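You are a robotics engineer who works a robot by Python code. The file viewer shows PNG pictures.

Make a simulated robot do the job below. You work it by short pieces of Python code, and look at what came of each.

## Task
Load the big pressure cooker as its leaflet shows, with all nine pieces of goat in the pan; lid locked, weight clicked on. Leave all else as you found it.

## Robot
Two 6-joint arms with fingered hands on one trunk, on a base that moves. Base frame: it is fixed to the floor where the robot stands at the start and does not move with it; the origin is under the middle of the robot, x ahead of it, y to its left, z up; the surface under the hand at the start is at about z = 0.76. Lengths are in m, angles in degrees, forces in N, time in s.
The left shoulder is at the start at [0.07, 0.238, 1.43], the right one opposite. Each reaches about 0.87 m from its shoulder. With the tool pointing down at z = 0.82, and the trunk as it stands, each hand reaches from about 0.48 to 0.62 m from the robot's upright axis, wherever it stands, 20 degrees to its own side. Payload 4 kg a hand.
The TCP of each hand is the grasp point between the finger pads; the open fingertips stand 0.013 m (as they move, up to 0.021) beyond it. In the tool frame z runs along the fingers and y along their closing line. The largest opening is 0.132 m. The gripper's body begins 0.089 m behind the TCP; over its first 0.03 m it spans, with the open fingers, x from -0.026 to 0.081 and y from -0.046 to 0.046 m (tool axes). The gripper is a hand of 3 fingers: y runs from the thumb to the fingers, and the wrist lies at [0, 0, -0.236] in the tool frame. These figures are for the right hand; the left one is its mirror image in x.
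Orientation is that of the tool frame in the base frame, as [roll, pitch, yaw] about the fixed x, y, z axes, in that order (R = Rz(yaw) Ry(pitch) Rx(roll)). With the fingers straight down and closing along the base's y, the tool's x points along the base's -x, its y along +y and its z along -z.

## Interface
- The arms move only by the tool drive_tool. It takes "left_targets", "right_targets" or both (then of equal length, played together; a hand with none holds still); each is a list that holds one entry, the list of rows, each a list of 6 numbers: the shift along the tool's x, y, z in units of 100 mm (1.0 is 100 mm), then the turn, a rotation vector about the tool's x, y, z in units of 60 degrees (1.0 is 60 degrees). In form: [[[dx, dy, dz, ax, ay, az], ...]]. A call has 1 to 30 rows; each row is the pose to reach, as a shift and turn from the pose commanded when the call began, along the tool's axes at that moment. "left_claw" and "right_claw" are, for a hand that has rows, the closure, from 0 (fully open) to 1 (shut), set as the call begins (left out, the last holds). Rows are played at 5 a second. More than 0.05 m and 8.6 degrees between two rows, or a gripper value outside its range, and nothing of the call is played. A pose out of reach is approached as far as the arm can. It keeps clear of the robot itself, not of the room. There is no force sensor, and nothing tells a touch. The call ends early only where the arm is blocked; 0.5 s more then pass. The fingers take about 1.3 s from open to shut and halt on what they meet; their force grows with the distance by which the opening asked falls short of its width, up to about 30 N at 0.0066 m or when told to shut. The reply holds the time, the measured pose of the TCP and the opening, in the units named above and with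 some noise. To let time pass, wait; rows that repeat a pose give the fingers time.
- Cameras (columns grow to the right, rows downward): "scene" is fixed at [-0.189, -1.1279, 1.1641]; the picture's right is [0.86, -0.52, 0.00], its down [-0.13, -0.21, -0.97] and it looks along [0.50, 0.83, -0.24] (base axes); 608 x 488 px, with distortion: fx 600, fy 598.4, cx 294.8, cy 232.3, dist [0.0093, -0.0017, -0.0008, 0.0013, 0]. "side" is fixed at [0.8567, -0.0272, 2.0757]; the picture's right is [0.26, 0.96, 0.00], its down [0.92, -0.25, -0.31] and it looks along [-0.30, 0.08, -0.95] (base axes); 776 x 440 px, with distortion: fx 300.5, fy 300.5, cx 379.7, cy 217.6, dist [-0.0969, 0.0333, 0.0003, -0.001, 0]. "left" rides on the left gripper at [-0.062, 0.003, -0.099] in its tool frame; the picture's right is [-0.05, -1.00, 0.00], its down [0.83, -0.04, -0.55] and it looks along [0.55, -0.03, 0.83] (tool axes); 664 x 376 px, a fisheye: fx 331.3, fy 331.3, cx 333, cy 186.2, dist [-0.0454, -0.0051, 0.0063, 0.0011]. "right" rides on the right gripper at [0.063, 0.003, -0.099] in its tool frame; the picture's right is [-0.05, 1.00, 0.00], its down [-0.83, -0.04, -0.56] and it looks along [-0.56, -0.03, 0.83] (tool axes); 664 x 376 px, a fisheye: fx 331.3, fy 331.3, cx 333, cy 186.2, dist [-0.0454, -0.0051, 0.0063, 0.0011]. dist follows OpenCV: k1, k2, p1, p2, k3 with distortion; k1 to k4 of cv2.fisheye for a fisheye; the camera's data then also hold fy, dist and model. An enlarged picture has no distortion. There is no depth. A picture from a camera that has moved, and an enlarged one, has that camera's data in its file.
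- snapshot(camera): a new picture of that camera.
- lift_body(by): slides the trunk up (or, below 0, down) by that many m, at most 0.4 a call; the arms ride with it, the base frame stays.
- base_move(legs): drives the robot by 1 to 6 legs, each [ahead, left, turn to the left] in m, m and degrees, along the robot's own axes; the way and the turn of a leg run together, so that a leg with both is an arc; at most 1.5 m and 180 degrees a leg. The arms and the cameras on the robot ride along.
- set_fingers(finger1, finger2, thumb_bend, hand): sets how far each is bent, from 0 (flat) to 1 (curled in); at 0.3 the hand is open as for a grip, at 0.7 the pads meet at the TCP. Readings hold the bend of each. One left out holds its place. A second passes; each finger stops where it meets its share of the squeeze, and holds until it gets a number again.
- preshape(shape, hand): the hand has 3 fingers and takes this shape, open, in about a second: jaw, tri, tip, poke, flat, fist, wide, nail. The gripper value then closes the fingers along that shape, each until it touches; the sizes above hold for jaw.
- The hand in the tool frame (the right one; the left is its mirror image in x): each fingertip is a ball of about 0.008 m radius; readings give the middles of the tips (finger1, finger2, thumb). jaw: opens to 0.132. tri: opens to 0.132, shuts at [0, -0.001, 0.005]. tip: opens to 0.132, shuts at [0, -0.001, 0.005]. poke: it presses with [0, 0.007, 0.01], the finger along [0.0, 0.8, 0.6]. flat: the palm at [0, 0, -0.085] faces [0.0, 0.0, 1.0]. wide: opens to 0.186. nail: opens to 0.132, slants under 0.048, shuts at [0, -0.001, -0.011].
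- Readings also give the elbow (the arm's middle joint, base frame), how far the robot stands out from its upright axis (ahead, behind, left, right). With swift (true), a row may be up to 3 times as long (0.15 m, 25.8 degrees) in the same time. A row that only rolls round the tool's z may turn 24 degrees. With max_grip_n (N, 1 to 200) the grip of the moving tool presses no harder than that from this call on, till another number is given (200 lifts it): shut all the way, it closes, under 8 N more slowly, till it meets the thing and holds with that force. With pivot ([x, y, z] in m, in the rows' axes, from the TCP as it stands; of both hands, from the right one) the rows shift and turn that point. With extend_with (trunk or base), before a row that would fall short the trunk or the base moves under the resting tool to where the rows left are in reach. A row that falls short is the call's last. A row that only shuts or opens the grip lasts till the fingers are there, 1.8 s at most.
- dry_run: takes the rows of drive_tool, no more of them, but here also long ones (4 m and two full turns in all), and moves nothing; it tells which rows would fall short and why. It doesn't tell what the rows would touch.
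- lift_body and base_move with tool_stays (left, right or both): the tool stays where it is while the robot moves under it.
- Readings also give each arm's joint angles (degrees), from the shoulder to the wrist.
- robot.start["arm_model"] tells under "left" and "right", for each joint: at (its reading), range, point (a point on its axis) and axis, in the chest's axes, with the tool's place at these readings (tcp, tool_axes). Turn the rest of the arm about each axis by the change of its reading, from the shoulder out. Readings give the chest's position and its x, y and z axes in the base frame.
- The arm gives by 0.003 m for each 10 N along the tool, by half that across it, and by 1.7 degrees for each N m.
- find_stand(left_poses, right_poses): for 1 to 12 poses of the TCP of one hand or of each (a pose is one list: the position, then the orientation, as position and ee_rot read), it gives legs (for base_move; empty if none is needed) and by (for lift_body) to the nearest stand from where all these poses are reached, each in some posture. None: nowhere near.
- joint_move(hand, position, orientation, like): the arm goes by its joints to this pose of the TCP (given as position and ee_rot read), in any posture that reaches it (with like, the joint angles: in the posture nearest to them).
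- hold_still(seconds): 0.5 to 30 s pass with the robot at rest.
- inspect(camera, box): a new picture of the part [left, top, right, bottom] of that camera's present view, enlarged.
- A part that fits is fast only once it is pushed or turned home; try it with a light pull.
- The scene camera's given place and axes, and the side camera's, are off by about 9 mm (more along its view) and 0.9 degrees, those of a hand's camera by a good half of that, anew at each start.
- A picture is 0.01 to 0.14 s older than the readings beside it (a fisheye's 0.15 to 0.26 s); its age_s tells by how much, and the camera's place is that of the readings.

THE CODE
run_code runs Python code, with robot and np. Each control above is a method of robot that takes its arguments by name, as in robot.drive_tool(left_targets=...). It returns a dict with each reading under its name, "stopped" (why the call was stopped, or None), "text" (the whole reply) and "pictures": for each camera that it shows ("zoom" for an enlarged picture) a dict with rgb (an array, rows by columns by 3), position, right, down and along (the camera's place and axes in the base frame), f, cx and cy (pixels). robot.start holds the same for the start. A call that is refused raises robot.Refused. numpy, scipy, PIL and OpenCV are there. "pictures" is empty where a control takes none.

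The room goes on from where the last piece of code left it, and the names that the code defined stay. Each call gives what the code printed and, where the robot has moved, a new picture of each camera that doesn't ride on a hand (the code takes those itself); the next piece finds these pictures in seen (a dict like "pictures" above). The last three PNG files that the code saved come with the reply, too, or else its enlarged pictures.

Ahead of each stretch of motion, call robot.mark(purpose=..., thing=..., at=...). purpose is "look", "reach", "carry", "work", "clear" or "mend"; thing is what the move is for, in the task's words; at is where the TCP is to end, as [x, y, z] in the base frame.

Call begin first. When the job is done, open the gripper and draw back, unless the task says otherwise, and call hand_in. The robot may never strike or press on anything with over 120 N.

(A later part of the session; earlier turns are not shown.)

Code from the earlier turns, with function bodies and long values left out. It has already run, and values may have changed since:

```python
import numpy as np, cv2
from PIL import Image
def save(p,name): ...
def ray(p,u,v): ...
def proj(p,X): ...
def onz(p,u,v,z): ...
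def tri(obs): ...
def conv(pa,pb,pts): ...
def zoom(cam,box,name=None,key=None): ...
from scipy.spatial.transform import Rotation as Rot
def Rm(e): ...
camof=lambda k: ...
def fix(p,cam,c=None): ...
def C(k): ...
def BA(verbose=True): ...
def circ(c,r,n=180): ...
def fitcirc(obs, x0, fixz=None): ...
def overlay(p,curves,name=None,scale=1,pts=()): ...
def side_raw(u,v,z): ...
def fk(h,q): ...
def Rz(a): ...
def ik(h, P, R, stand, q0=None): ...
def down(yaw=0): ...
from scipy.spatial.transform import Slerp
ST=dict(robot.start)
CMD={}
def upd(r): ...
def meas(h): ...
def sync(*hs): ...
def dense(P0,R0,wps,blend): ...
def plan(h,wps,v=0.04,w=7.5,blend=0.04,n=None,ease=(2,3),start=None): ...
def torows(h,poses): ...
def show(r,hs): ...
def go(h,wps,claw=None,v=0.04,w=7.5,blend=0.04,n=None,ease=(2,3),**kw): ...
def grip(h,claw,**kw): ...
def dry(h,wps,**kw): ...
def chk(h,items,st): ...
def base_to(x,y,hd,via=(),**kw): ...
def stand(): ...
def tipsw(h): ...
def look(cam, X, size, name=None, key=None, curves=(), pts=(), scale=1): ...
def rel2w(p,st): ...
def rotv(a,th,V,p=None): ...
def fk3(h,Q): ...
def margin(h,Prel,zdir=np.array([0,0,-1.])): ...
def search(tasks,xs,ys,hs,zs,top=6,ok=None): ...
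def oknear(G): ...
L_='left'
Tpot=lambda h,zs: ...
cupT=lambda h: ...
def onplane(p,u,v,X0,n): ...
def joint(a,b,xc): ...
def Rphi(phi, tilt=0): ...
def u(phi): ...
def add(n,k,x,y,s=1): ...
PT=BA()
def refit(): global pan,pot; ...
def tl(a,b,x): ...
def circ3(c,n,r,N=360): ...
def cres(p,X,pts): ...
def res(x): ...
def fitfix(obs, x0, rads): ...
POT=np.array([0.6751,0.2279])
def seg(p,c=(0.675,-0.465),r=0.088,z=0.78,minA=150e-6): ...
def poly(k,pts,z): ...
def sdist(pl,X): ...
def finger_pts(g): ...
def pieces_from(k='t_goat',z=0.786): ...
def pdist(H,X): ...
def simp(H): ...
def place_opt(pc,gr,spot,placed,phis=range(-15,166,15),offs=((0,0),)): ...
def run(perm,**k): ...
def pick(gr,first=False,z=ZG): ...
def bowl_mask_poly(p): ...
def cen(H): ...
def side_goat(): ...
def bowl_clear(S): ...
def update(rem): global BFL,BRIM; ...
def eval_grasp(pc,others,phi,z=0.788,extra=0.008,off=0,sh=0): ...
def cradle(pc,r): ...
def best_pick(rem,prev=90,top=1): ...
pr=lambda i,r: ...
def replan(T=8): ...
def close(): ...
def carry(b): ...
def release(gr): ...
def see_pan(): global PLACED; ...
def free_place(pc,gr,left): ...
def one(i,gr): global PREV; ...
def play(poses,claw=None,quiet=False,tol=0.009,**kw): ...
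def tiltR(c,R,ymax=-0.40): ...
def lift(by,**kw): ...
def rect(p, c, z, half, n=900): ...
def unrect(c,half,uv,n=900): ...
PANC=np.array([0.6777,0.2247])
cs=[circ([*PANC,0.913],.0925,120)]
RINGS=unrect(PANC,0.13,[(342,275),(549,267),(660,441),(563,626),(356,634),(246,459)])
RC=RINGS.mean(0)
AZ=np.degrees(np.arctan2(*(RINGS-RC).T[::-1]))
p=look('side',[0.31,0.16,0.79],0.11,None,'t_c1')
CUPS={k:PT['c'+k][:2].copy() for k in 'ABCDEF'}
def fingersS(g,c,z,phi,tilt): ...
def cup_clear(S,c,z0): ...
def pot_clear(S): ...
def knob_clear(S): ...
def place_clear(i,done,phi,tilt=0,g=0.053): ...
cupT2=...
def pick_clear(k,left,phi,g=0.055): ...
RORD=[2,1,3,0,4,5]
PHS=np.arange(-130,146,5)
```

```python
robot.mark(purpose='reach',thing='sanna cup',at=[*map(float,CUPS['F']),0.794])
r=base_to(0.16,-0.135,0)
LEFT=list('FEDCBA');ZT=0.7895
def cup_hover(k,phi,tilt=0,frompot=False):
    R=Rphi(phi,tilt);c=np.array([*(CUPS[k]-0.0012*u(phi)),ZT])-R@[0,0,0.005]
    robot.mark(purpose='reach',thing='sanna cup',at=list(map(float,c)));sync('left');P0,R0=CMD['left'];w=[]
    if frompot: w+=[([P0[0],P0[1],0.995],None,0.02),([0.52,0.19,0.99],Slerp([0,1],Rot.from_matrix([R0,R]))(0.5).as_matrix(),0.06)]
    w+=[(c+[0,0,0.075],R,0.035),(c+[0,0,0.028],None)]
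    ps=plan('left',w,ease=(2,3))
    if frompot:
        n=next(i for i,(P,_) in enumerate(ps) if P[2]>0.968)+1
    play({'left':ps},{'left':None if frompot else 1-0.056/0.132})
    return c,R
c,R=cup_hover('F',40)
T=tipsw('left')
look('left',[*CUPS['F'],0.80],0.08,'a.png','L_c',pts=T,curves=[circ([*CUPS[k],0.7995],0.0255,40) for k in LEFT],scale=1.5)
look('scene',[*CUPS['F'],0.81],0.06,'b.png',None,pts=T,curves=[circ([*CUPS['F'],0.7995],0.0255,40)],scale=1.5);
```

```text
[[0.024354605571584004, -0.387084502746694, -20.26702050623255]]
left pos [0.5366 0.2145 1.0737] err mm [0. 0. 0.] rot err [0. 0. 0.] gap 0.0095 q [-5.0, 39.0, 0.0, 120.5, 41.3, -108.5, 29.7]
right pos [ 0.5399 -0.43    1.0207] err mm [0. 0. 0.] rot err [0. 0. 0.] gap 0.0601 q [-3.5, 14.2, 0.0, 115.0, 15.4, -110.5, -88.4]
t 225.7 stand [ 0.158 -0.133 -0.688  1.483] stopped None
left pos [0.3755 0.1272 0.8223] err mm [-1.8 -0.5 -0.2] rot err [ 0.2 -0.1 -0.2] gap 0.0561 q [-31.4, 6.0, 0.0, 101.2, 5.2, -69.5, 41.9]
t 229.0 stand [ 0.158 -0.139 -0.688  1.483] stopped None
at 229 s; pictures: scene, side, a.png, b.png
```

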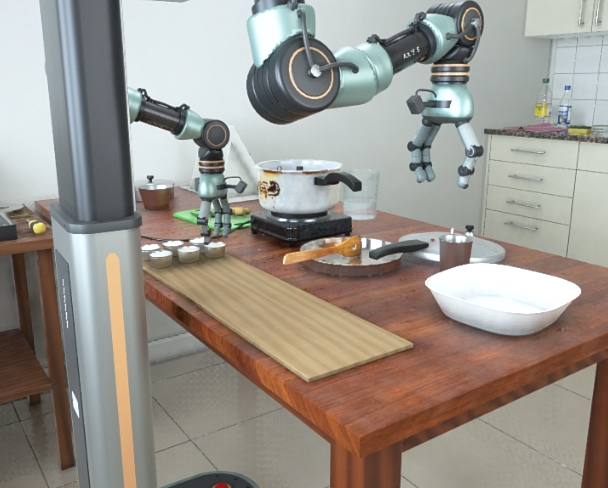

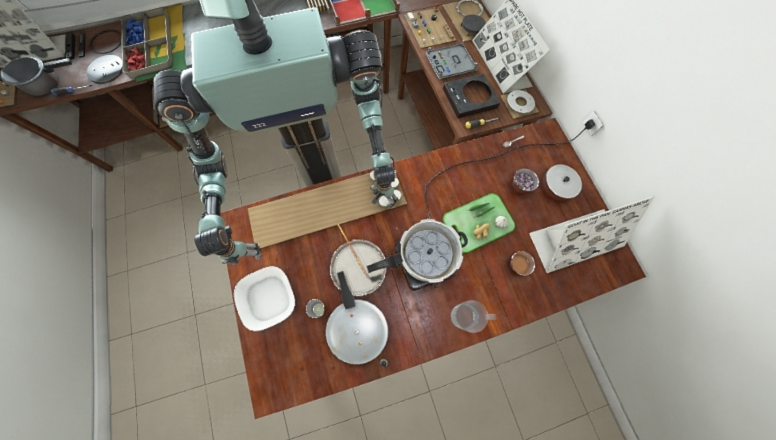

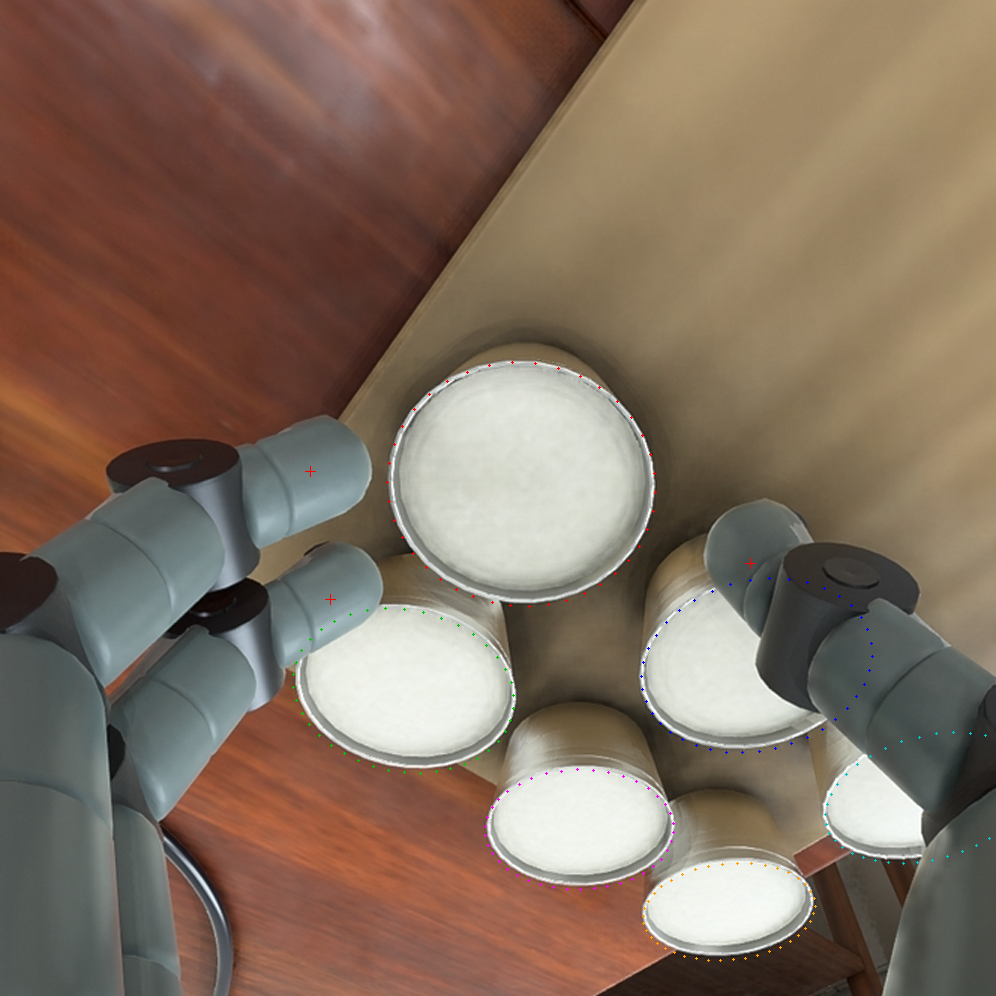

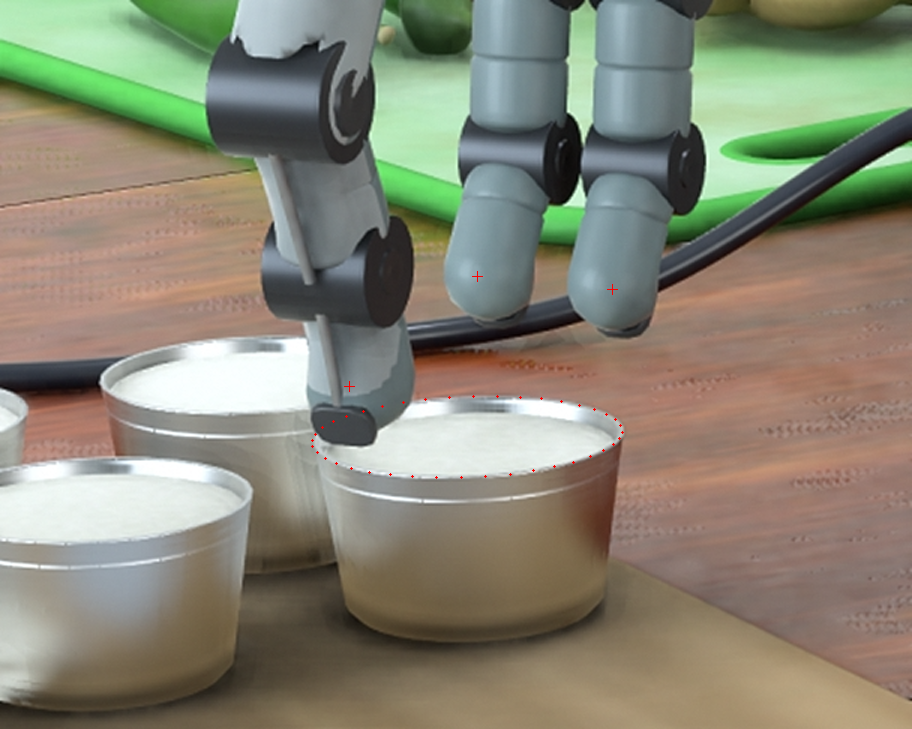

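```python
def cup_grip(c,R):
    sync('left');go('left',[(c,R)],v=0.014,ease=(1,2),quiet=True);P,_=meas('left');print('at cup err',((P-c)*1000).round(1))
    play({'left':[CMD['left']]*2},{'left':1-0.039/0.132},max_grip_n=10,quiet=True);print('gap',ST['left_finger_gap'],ST['left_fingertips'])
    return meas('left')[0]
Pg=cup_grip(c,R)
robot.mark(purpose='carry',thing='sanna cup',at=[*map(float,RINGS[2]),0.94])
go('left',[(c+[0,0,0.04],None)],v=0.015,ease=(2,2))
P,_=meas('left');T=tipsw('left');cc=[circ([*(CUPS['F']+(P-Pg)[:2]),0.7995+P[2]-Pg[2]],0.0255,40)];print(ST['left_fingertips'])
look('left',P,0.06,'a.png','L_c',pts=T,curves=cc,scale=1.2)
look('scene',P,0.06,'b.png',None,pts=T,curves=cc,scale=1.5);
```

```text
at cup err [2.3 0.5 0.2]
gap 0.043 [[-0.012, 0.0283, 0.0048], [0.012, 0.0297, 0.0053], [0.0002, -0.0292, 0.0048]]
left pos [0.3784 0.1275 0.8334] err mm [ 1.1 -0.2 -1.1] rot err [0.  0.1 0.1] gap 0.0423 q [-31.8, 6.8, 0.0, 103.7, 6.1, -71.8, 42.5]
t 233.0 stand [ 0.158 -0.139 -0.688  1.483] stopped None
[[-0.012, 0.0283, 0.0048], [0.0119, 0.0283, 0.0045], [-0.0002, -0.0303, 0.0044]]
at 233 s; pictures: scene, side, a.png, b.png
```

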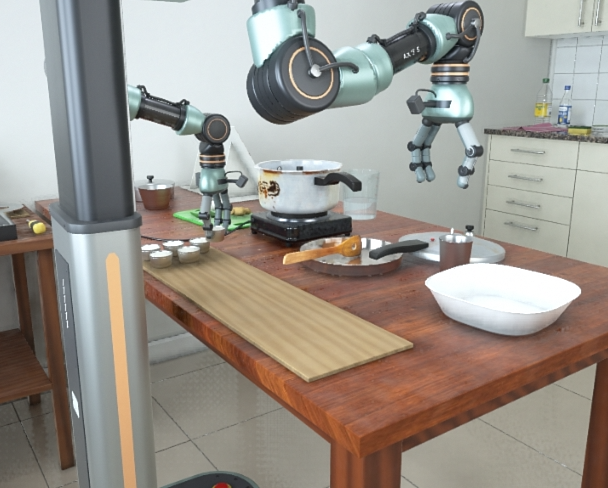

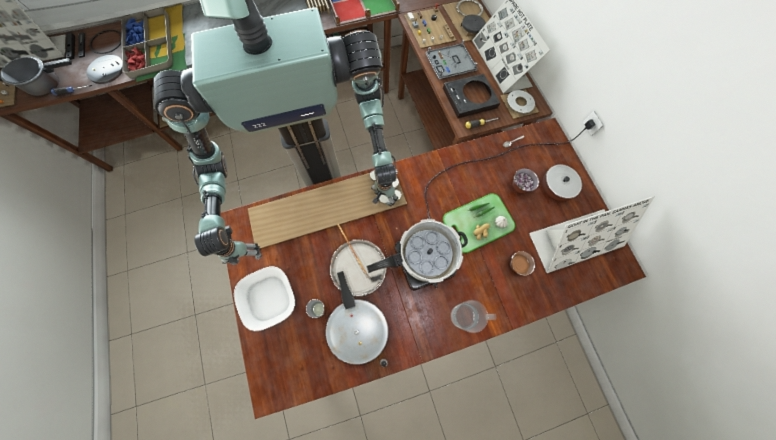

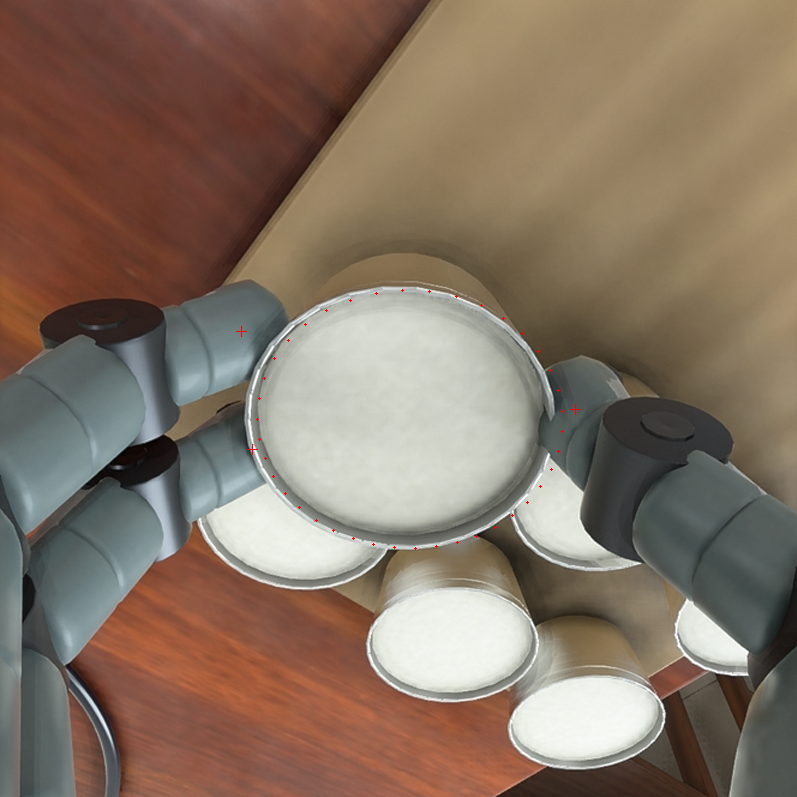

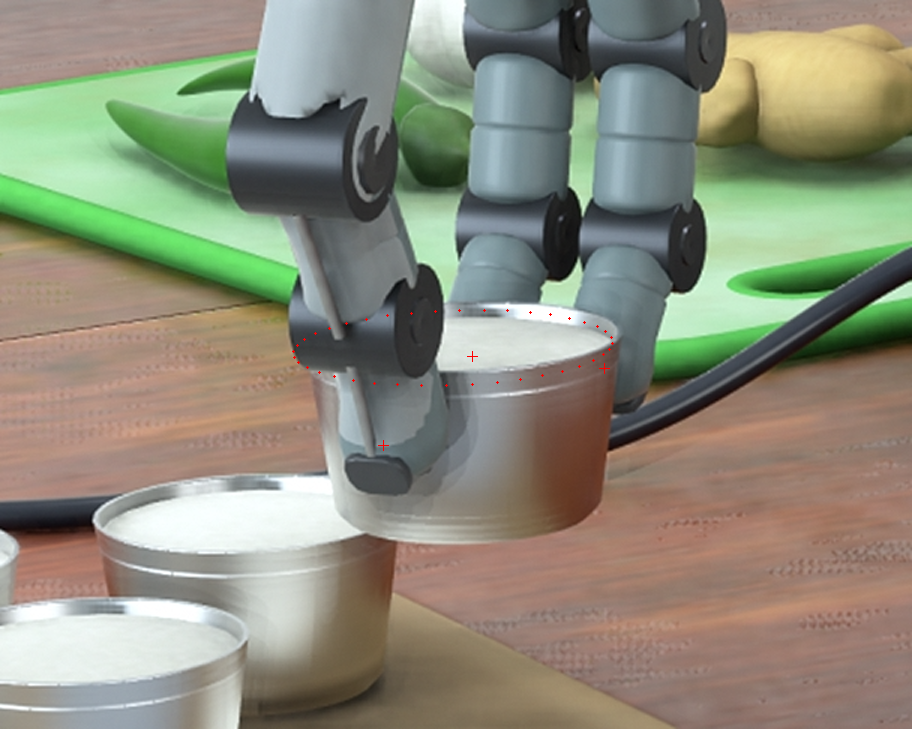

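```python
def soft(h,k=0.5):
    P,R=meas(h);P0,R0=CMD[h];CMD[h]=(P0+k*(P-P0),Slerp([0,1],Rot.from_matrix([R0,R]))(k).as_matrix())
CIN=np.array([0,0.0018,0.0235])  # cup's bottom centre in the tool frame (untilted grip)
def cup_carry(i,phi,tilt=0,zb=0.929):
    R=Rphi(phi,tilt+1.0);off=Rphi(phi)@CIN if tilt==0 else Rphi(phi,tilt)@[0,0,0.005]+Rphi(phi)@(CIN-[0,0,0.005])
    c=np.array([*RINGS[i],zb])-off
    robot.mark(purpose='carry',thing='sanna cup',at=list(map(float,c-[0,0,zb-0.915])))
    P0,R0=CMD['left'];Rm_=Slerp([0,1],Rot.from_matrix([R0,R]))
    w=[([P0[0],P0[1],0.86],None,0.03)] if P0[2]<0.82 else []
    w+=[([0.52,0.19,0.997],Rm_(0.6).as_matrix(),0.07),([c[0],c[1],0.997],R,0.018),(c,None)]
    go('left',w,v=0.03,w=6,ease=(3,4),quiet=True);P,_=meas('left');print('over ring err',((P-c)*1000).round(1),'gap',ST['left_finger_gap'])
    return c,R,off
def ringfit(p,rings,z=0.922,skip=()):
    g=cv2.GaussianBlur(p['rgb'].astype(np.float32).mean(2),(0,0),1.0)
    def samp(X):
        q=proj(p,X.reshape(-1,3)).astype(np.float32);return cv2.remap(g,q[None,:,0],q[None,:,1],cv2.INTER_LINEAR,borderMode=cv2.BORDER_REPLICATE)[0]
    base=[np.concatenate([circ([*RINGS[j],z],r,48) for j in rings]) for r in (0.025,0.0222,0.0278)]
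    best=[]
    for dx in np.arange(-.005,.0051,.00025):
        for dy in np.arange(-.005,.0051,.00025):
            a,b,c_=[samp(B+[dx,dy,0]) for B in base];best.append((np.clip(np.minimum(a-b,a-c_),0,25).mean(),dx,dy))
    s,dx,dy=max(best);return np.array([dx,dy]),s
def cupfit(p,c0):
    g=cv2.GaussianBlur(p['rgb'].astype(np.float32).mean(2),(0,0),0.8)
    def samp(X):
        q=proj(p,X).astype(np.float32);return cv2.remap(g,q[None,:,0],q[None,:,1],cv2.INTER_LINEAR,borderMode=cv2.BORDER_REPLICATE)[0]
    base=[circ(c0,r,72) for r in (0.0252,0.0243,0.0263)];best=[]
    for dz in np.arange(-.003,.0041,.001):
      for dx in np.arange(-.004,.0041,.0004):
        for dy in np.arange(-.004,.0041,.0004):
            a,b,c_=[samp(B+[dx,dy,dz]) for B in base];best.append((np.clip(a-c_,0,40).mean()+0.5*np.clip(a-b,0,20).mean(),dx,dy,dz))
    s,*d=max(best);return np.array(c0)+d,s
def cup_check(i,off,done,name='a.png'):
    P,_=meas('left');c0=P+off+[0,0,0.030]
    p=look('left',[*RINGS[i],0.935],0.09,None,'L_r')
    d,s=ringfit(p,[j for j in range(6) if j not in done]);ct,s2=cupfit(p,c0)
    print('rings off',(d*1000).round(1),round(s,1),'cup off',((ct-c0)*1000).round(1),round(s2,1),'need',((RINGS[i]+d-ct[:2])*1000).round(1))
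    overlay(p,[np.concatenate([circ([*(r+d),0.922],0.025,36) for r in RINGS]),circ(ct,0.0255,36),circ(ct-[0,0,.029],0.0205,36)],name,1.5)
    return RINGS[i]+d-ct[:2],ct
c,R,off=cup_carry(2,10)
need,ct=cup_check(2,off,[])
```

```text
over ring err [2.4 0.2 0.2] gap 0.0422
rings off [ 1.5 -0.5] 12.8 cup off [-1.6 -0.4 -3. ] 47.8 need [ 0.7 -0.3]
at 237 s; pictures: scene, side, a.png
```

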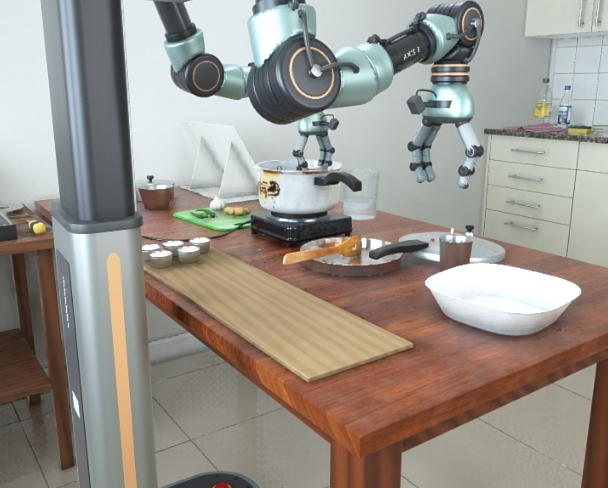

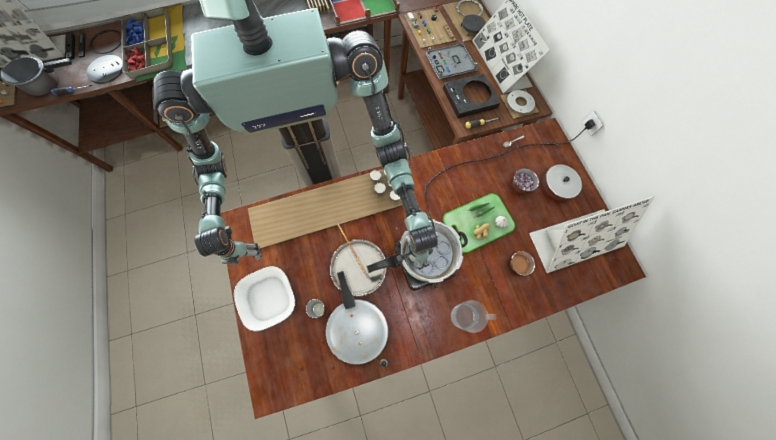

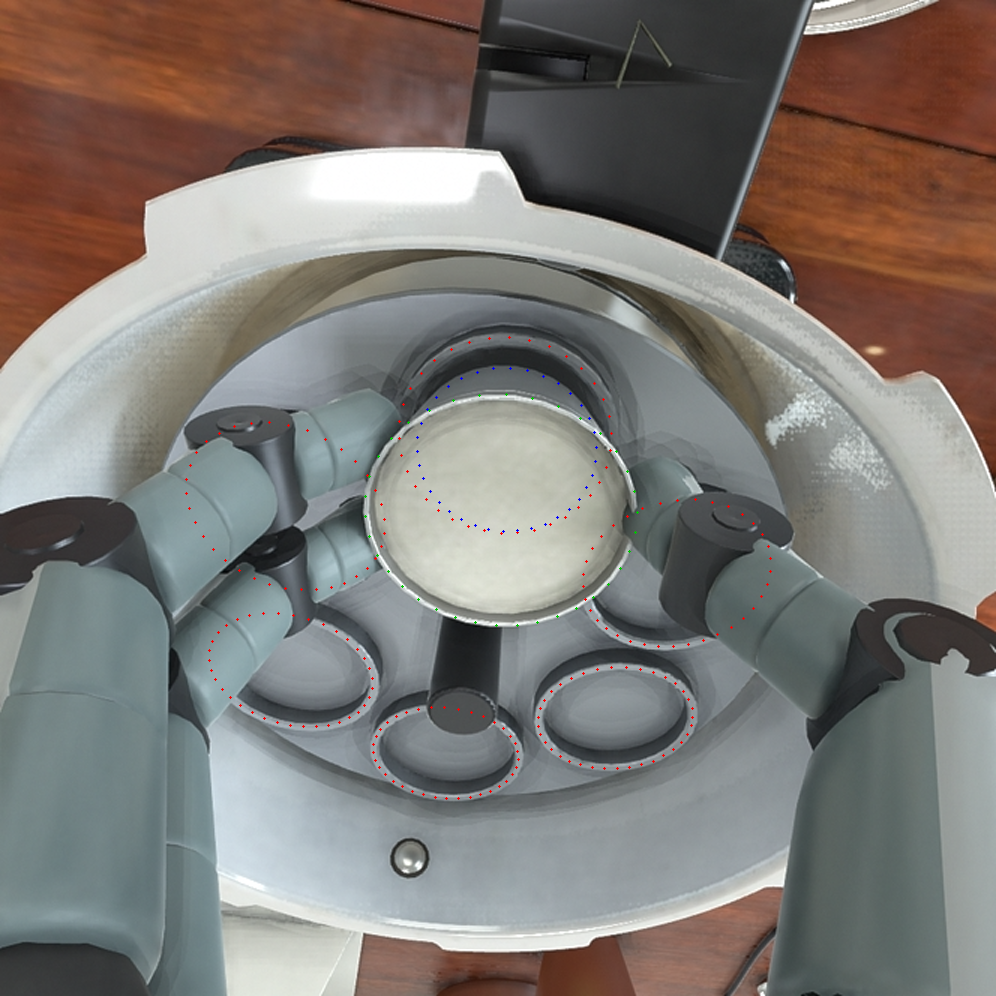

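```python
def cup_set(i,need,ct,done,g=0.054,name='b.png'):
    P0=CMD['left'][0];t=P0+[*need,0.9142-(ct[2]-0.030)]
    go('left',[(t,None)],v=0.006,ease=(1,2),quiet=True);P,_=meas('left');print('set err',((P-t)*1000).round(1))
    robot.mark(purpose='clear',thing='sanna cup',at=[float(t[0]),float(t[1]),0.995])
    play({'left':[CMD['left']]*2},{'left':1-g/0.132},quiet=True)
    p=look('left',[*RINGS[i],0.935],0.09,None,'L_s');d,s=ringfit(p,[j for j in range(6) if j not in done]);c2,s2=cupfit(p,np.array([*(RINGS[i]+d),0.945]))
    print('stands at',((c2-[*(RINGS[i]+d),0.945])*1000).round(1),round(s2,1),'gap',ST['left_finger_gap'])
    overlay(p,[np.concatenate([circ([*(r+d),0.922],0.025,36) for r in RINGS]),circ(c2,0.0255,36)],name,1.5)
def cupfit(p,c0):
    g=cv2.GaussianBlur(p['rgb'].astype(np.float32).mean(2),(0,0),0.8)
    def samp(X):
        q=proj(p,X).astype(np.float32);return cv2.remap(g,q[None,:,0],q[None,:,1],cv2.INTER_LINEAR,borderMode=cv2.BORDER_REPLICATE)[0]
    base=[circ(c0,r,72) for r in (0.0252,0.0243,0.0263)];best=[]
    for dz in np.arange(-.007,.0061,.001):
      for dx in np.arange(-.005,.0051,.0004):
        for dy in np.arange(-.005,.0051,.0004):
            a,b,c_=[samp(B+[dx,dy,dz]) for B in base];best.append((np.clip(a-c_,0,40).mean()+0.5*np.clip(a-b,0,20).mean(),dx,dy,dz))
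    s,*d=max(best);return np.array(c0)+d,s
need,ct=cup_check(2,off,[],None)
cup_set(2,need,ct,[]);DONE=[2];LEFT.remove('F')
```

```text
rings off [ 1.5 -0.5] 12.9 cup off [-1.4 -0.2 -3. ] 47.7 need [ 0.5 -0.5]
set err [ 0.9 -0.7  1.8]
stands at [-0.6  0.2 -1. ] 49.8 gap 0.053
at 240 s; pictures: scene, side, b.png
```

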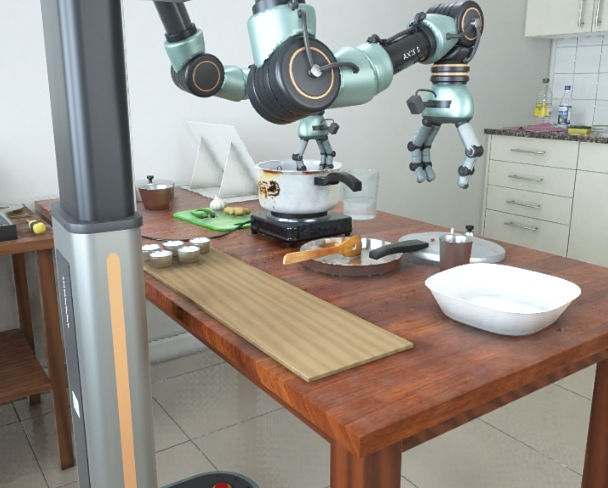

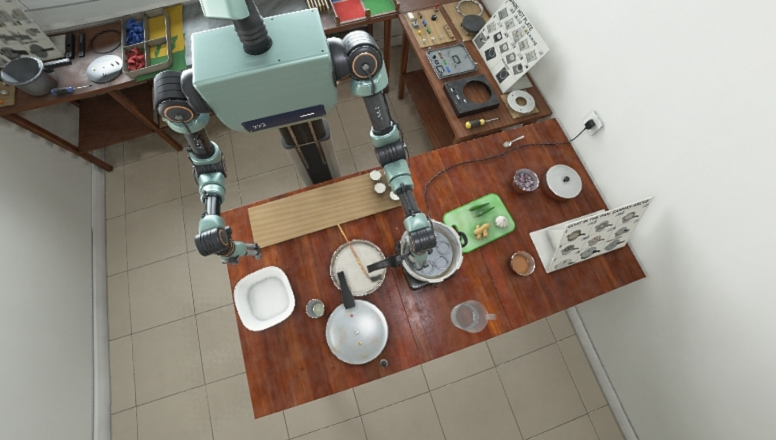

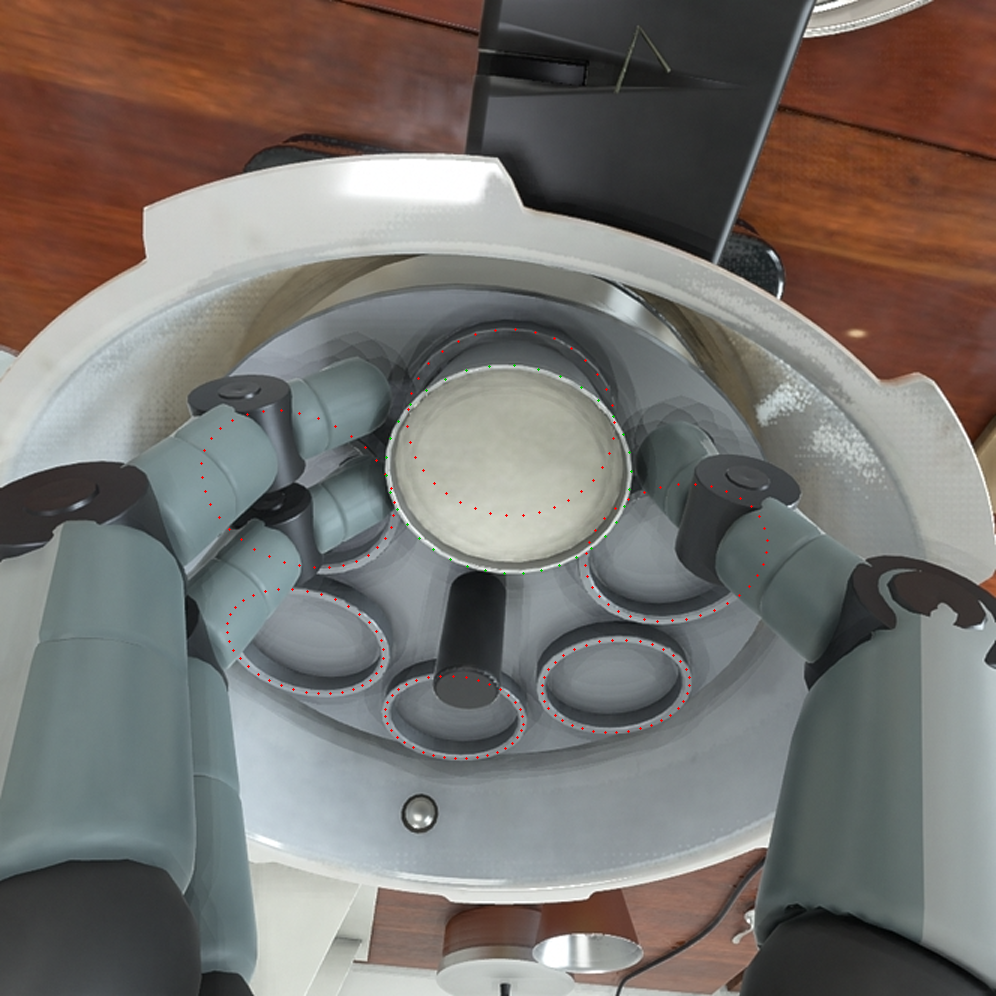

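```python
ZT=0.7875;CIN=np.array([0,0.001,0.0245])
def best_phi(k,want,g):
    v=[(min(pick_clear(k,LEFT,f,g),0.007)-0.00002*abs(f-want),f,pick_clear(k,LEFT,f,g)) for f in PHS];return max(v)[1:]
def cup_fetch(k,want,tilt=0,g=0.060):
    phi,cl=best_phi(k,want,g);print('cup',k,'phi',phi,'clear',round(cl,4))
    R=Rphi(phi,tilt);c=np.array([*(CUPS[k]-0.001*u(phi)),ZT])-R@[0,0,0.005]
    soft('left');P0,R0=CMD['left']
    robot.mark(purpose='reach',thing='sanna cup',at=list(map(float,c)))
    ps=plan('left',[([P0[0],P0[1],0.99],None,0.02),([0.52,0.19,0.985],Slerp([0,1],Rot.from_matrix([R0,R]))(0.5).as_matrix(),0.06),(c+[0,0,0.075],R,0.035),(c,None)],ease=(2,5))
    play({'left':ps},{'left':1-g/0.132},quiet=True);P,_=meas('left');print('at cup err',((P-c)*1000).round(1),'gap',ST['left_finger_gap'])
    if np.abs(P-c).max()>0.0045: raise RuntimeError('off')
    play({'left':[CMD['left']]*2},{'left':1-0.038/0.132},max_grip_n=16,quiet=True);print('gap',ST['left_finger_gap'])
    if not 0.040<ST['left_finger_gap']<0.048: raise RuntimeError('grip')
    LEFT.remove(k)
cup_fetch('E',70)
c,R,off=cup_carry(1,80,zb=0.930)
need,ct=cup_check(1,off,DONE)
```

```text
cup E phi 75 clear 0.0083
at cup err [ 0.4  1.  -0.1] gap 0.0598
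gap 0.041
over ring err [ 1.8  0.3 -0.4] gap 0.0407
rings off [0.5 1. ] 12.5 cup off [-0.2 -1.4  1. ] 46.1 need [-1.1  2.1]
at 250 s; pictures: scene, side, a.png
```

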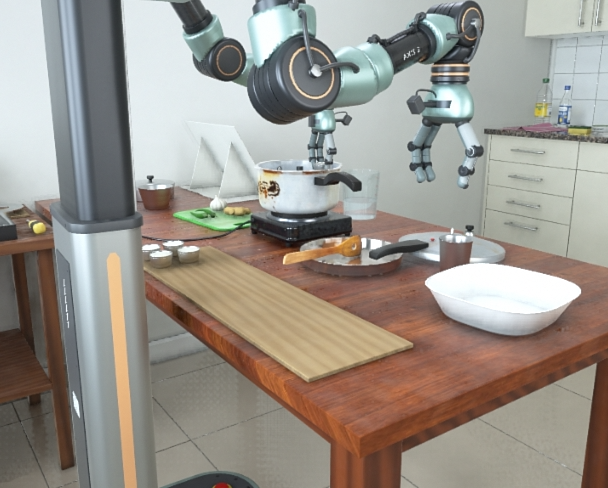

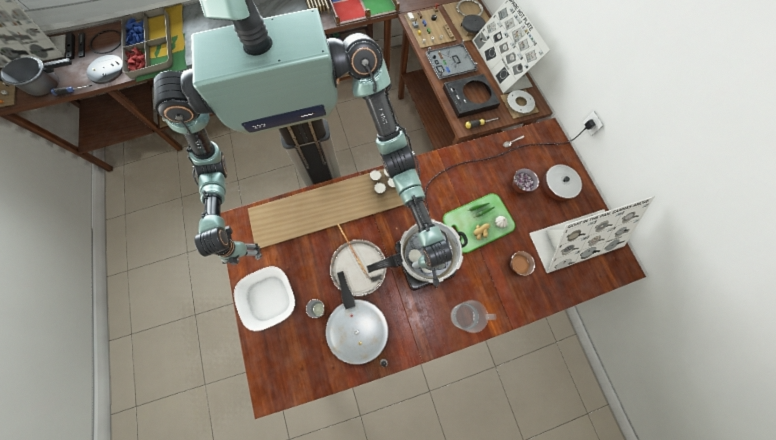

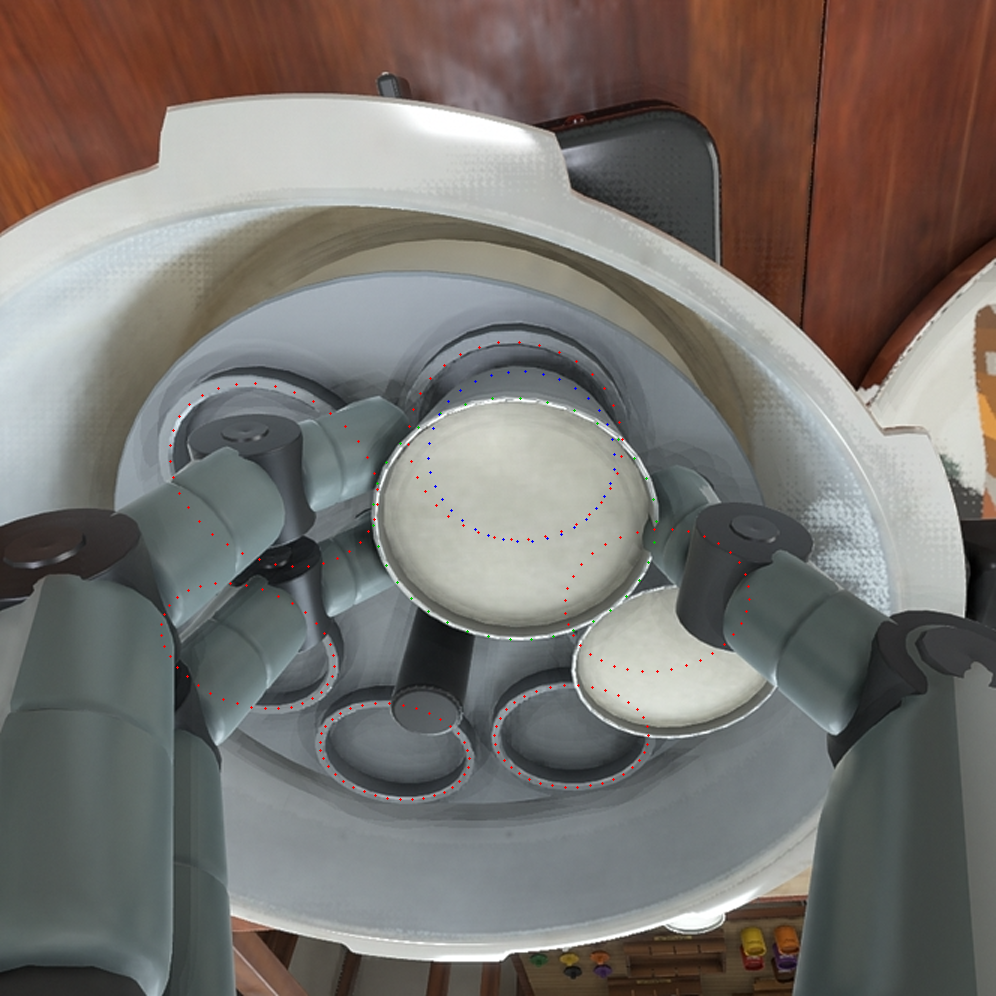

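```python
cup_set(1,need+[0.0006,0],ct,DONE);DONE.append(1)
cup_fetch('D',95)
c,R,off=cup_carry(3,102,zb=0.930)
need,ct=cup_check(3,off,DONE)
```

```text
set err [ 2.1 -0.5  0.5]
stands at [-1.  1.  0.] 49.8 gap 0.0538
cup D phi 45 clear 0.0098
at cup err [-0.1  0.1  1.8] gap 0.0599
gap 0.0422
over ring err [ 0.9 -0.7  0.2] gap 0.0419
rings off [ 1.  -0.2] 9.2 cup off [-2.6 -1.4 -2. ] 47.2 need [2.7 1.9]
at 262 s; pictures: scene, side, b.png, a.png
```

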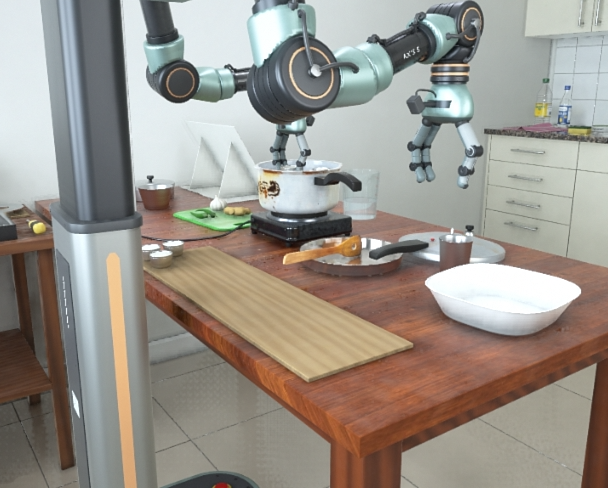

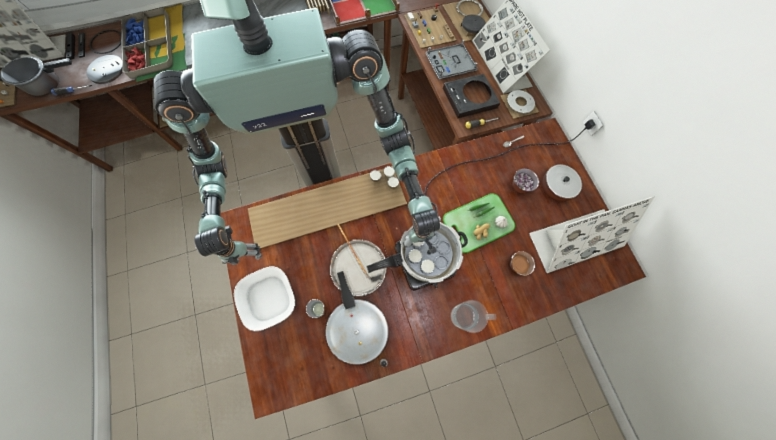

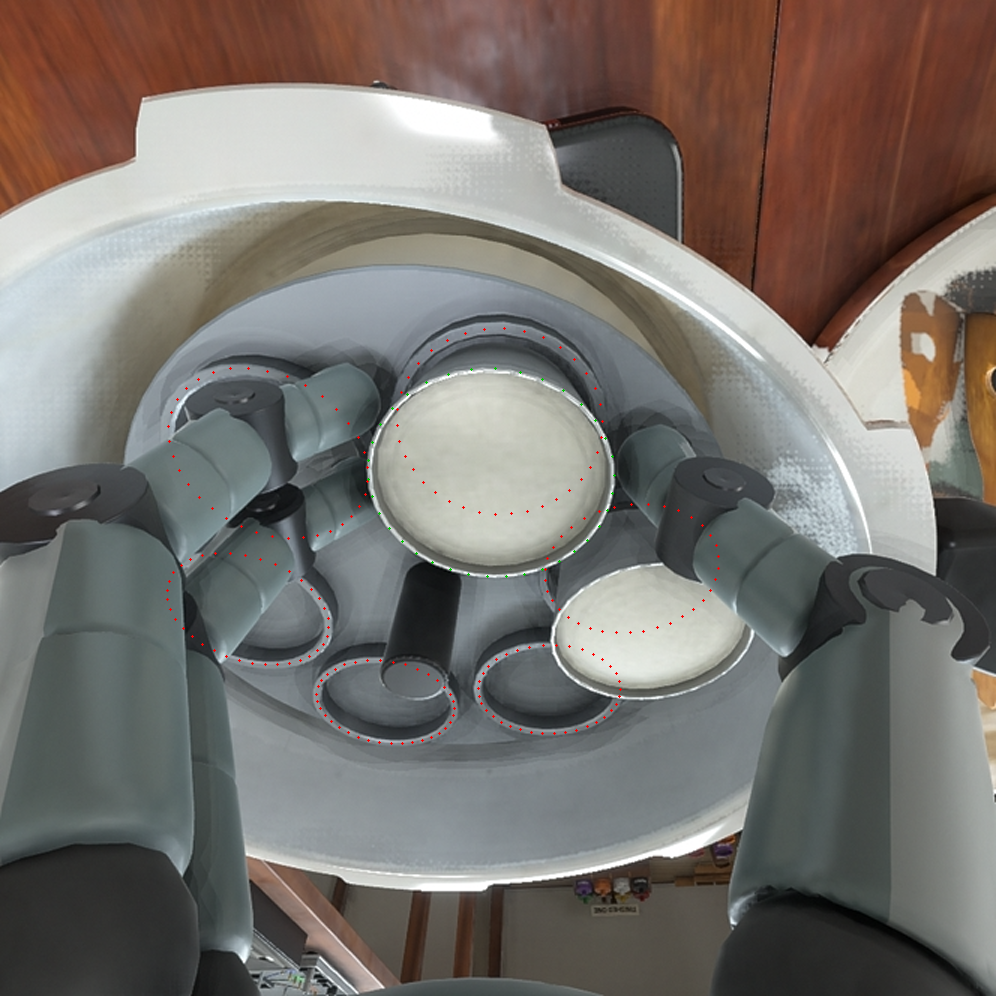

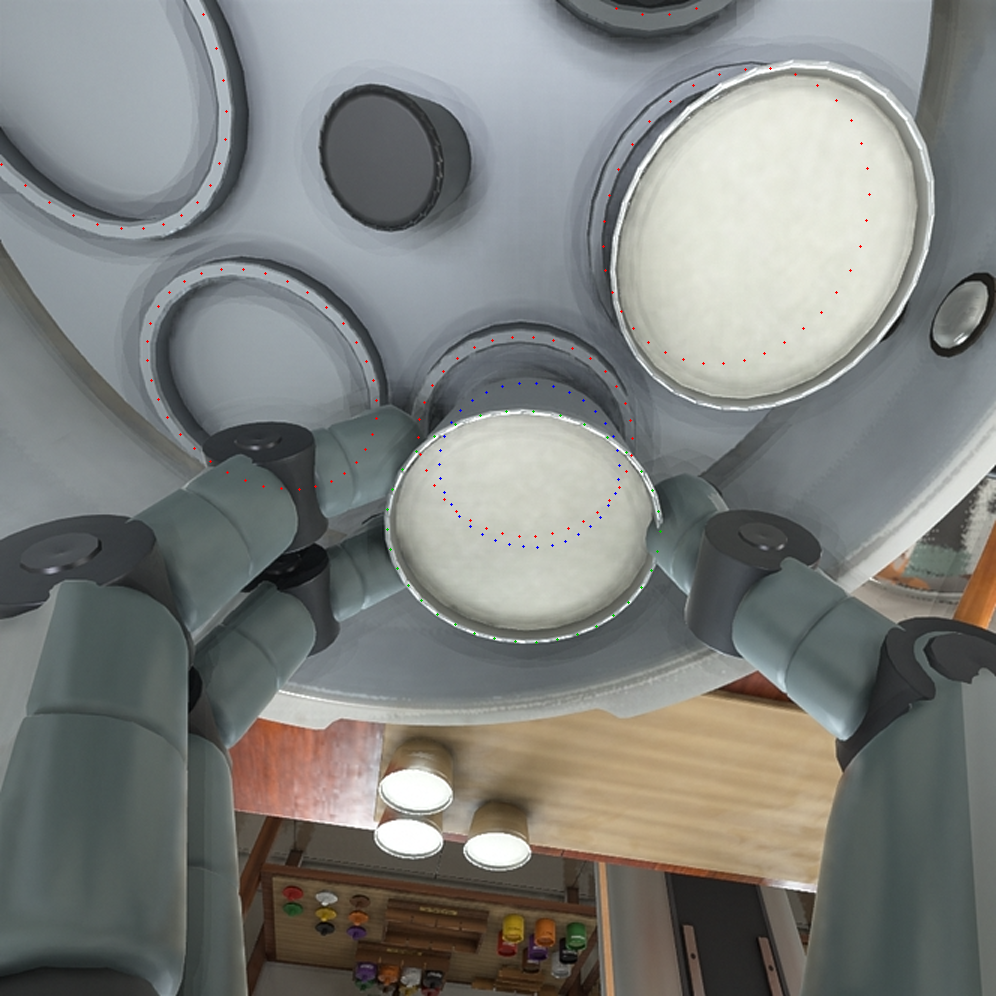

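```python
cup_set(3,need,ct,DONE);DONE.append(3)
cup_fetch('C',115)
c,R,off=cup_carry(0,139,zb=0.930)
need,ct=cup_check(0,off,DONE)
```

```text
set err [ 0.7 -0.8  1.4]
stands at [ 0.6 -1.   0. ] 49.6 gap 0.0535
cup C phi 115 clear 0.013
at cup err [0.5 2.3 1.7] gap 0.0597
gap 0.0423
over ring err [0.4 0.2 1. ] gap 0.042
rings off [0.8 1.3] 9.6 cup off [-1.  -3.4 -1. ] 45.6 need [1.3 4.4]
at 275 s; pictures: scene, side, b.png, a.png
```

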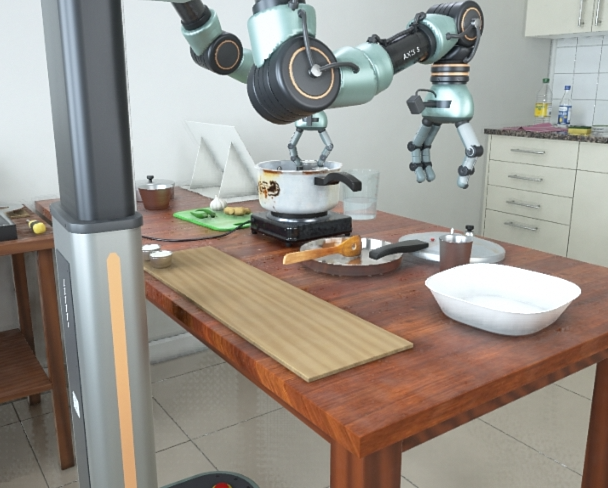

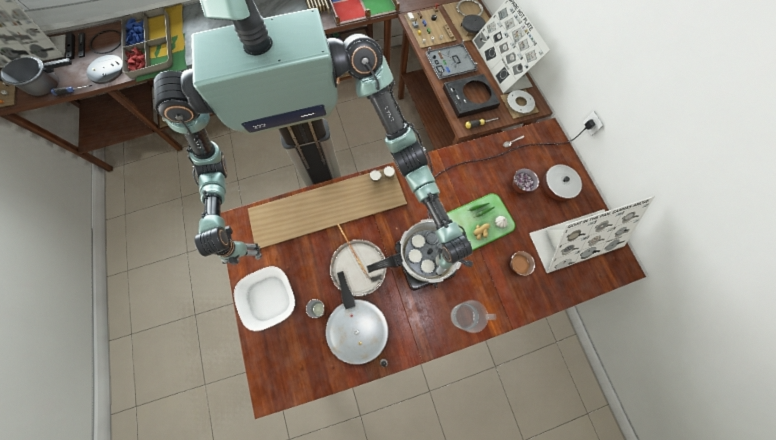

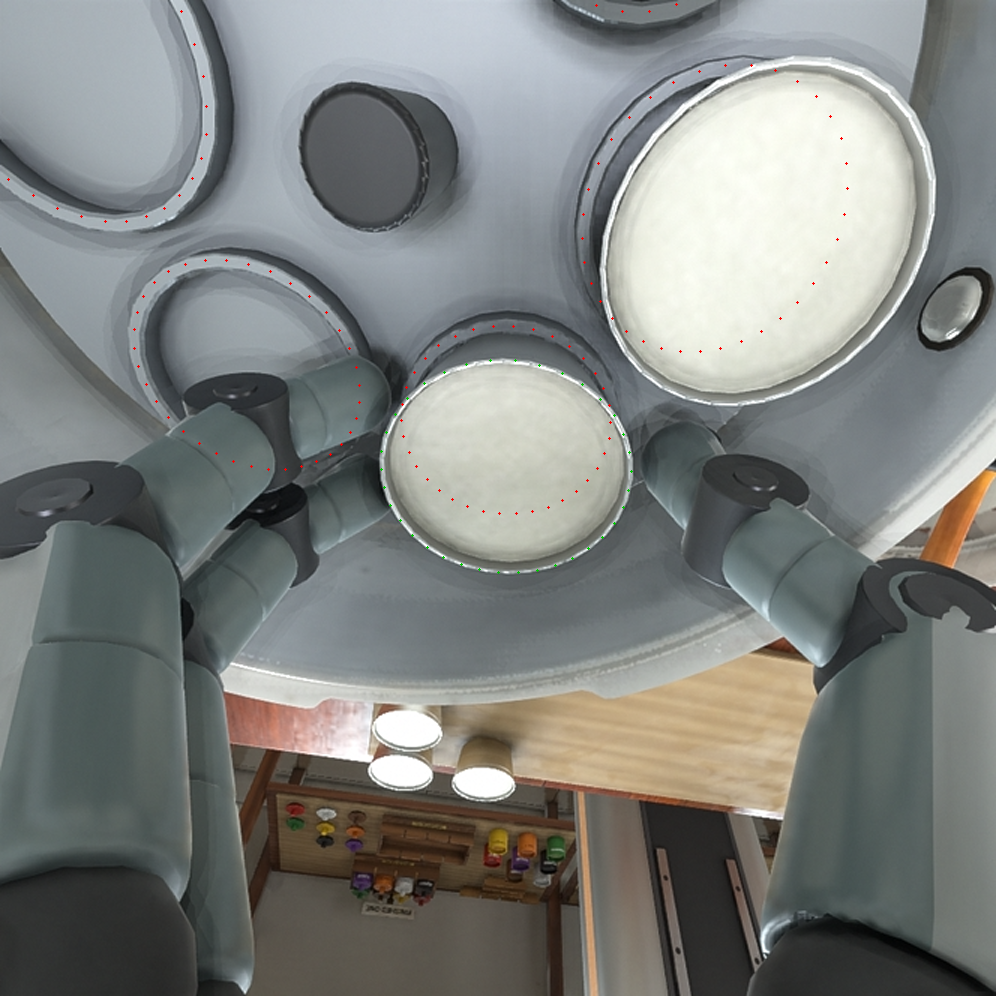

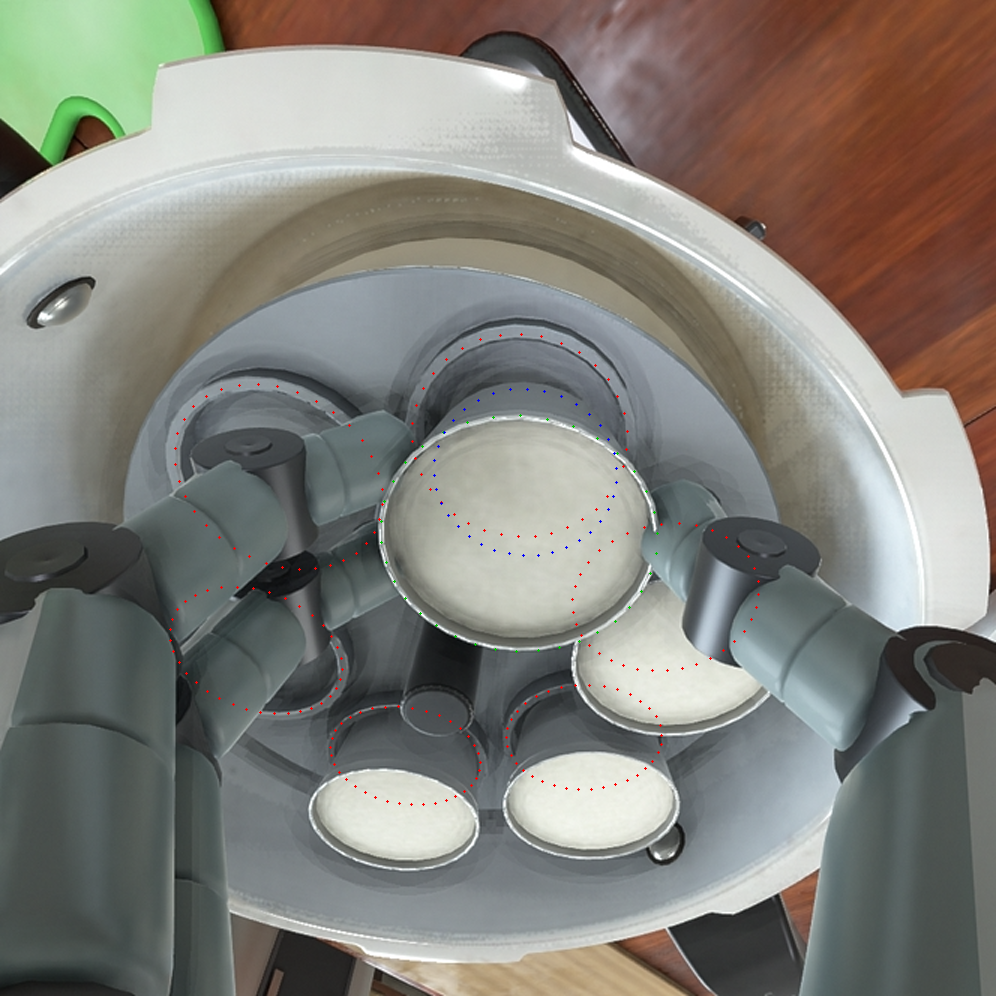

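```python
def cup_set(i,need,ct,done,g=0.054,name='b.png'):
    P0=CMD['left'][0];t=P0+[*need,0.9142-(ct[2]-0.030)]
    go('left',[(P0+[*need,-0.004],None,0.003),(t,None)],v=0.005,ease=(1,2),quiet=True);P,_=meas('left');print('set err',((P-t)*1000).round(1))
    if P[2]-t[2]>0.0045: raise RuntimeError('stands high')
    robot.mark(purpose='clear',thing='sanna cup',at=[float(t[0]),float(t[1]),0.995])
    play({'left':[CMD['left']]*2},{'left':1-g/0.132},quiet=True)
    p=look('left',[*RINGS[i],0.935],0.09,None,'L_s');d,s=ringfit(p,[j for j in range(6) if j not in done]);c2,s2=cupfit(p,np.array([*(RINGS[i]+d),0.945]))
    print('stands at',((c2-[*(RINGS[i]+d),0.945])*1000).round(1),round(s2,1),'gap',ST['left_finger_gap'])
    overlay(p,[np.concatenate([circ([*(r+d),0.922],0.025,36) for r in RINGS]),circ(c2,0.0255,36)],name,1.5)
    if c2[2]>0.948: raise RuntimeError('not seated')
cup_set(0,need*0.9,ct,DONE);DONE.append(0)
CIN=np.array([0.002,0.0005,0.0255])
cup_fetch('B',60)
c,R,off=cup_carry(4,40,zb=0.930)
need,ct=cup_check(4,off,DONE)
```

```text
set err [1.2 0.9 2.6]
stands at [-1.8  1.  -1. ] 49.4 gap 0.0538
cup B phi 40 clear 0.0075
at cup err [1.2 0.2 0.9] gap 0.0591
gap 0.0424
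over ring err [ 0.6 -0.1  0.1] gap 0.042
rings off [1.8 1. ] 11.4 cup off [1.4 0.2 2. ] 47.5 need [-0.2  0.9]
at 290 s; pictures: scene, side, b.png, a.png
```

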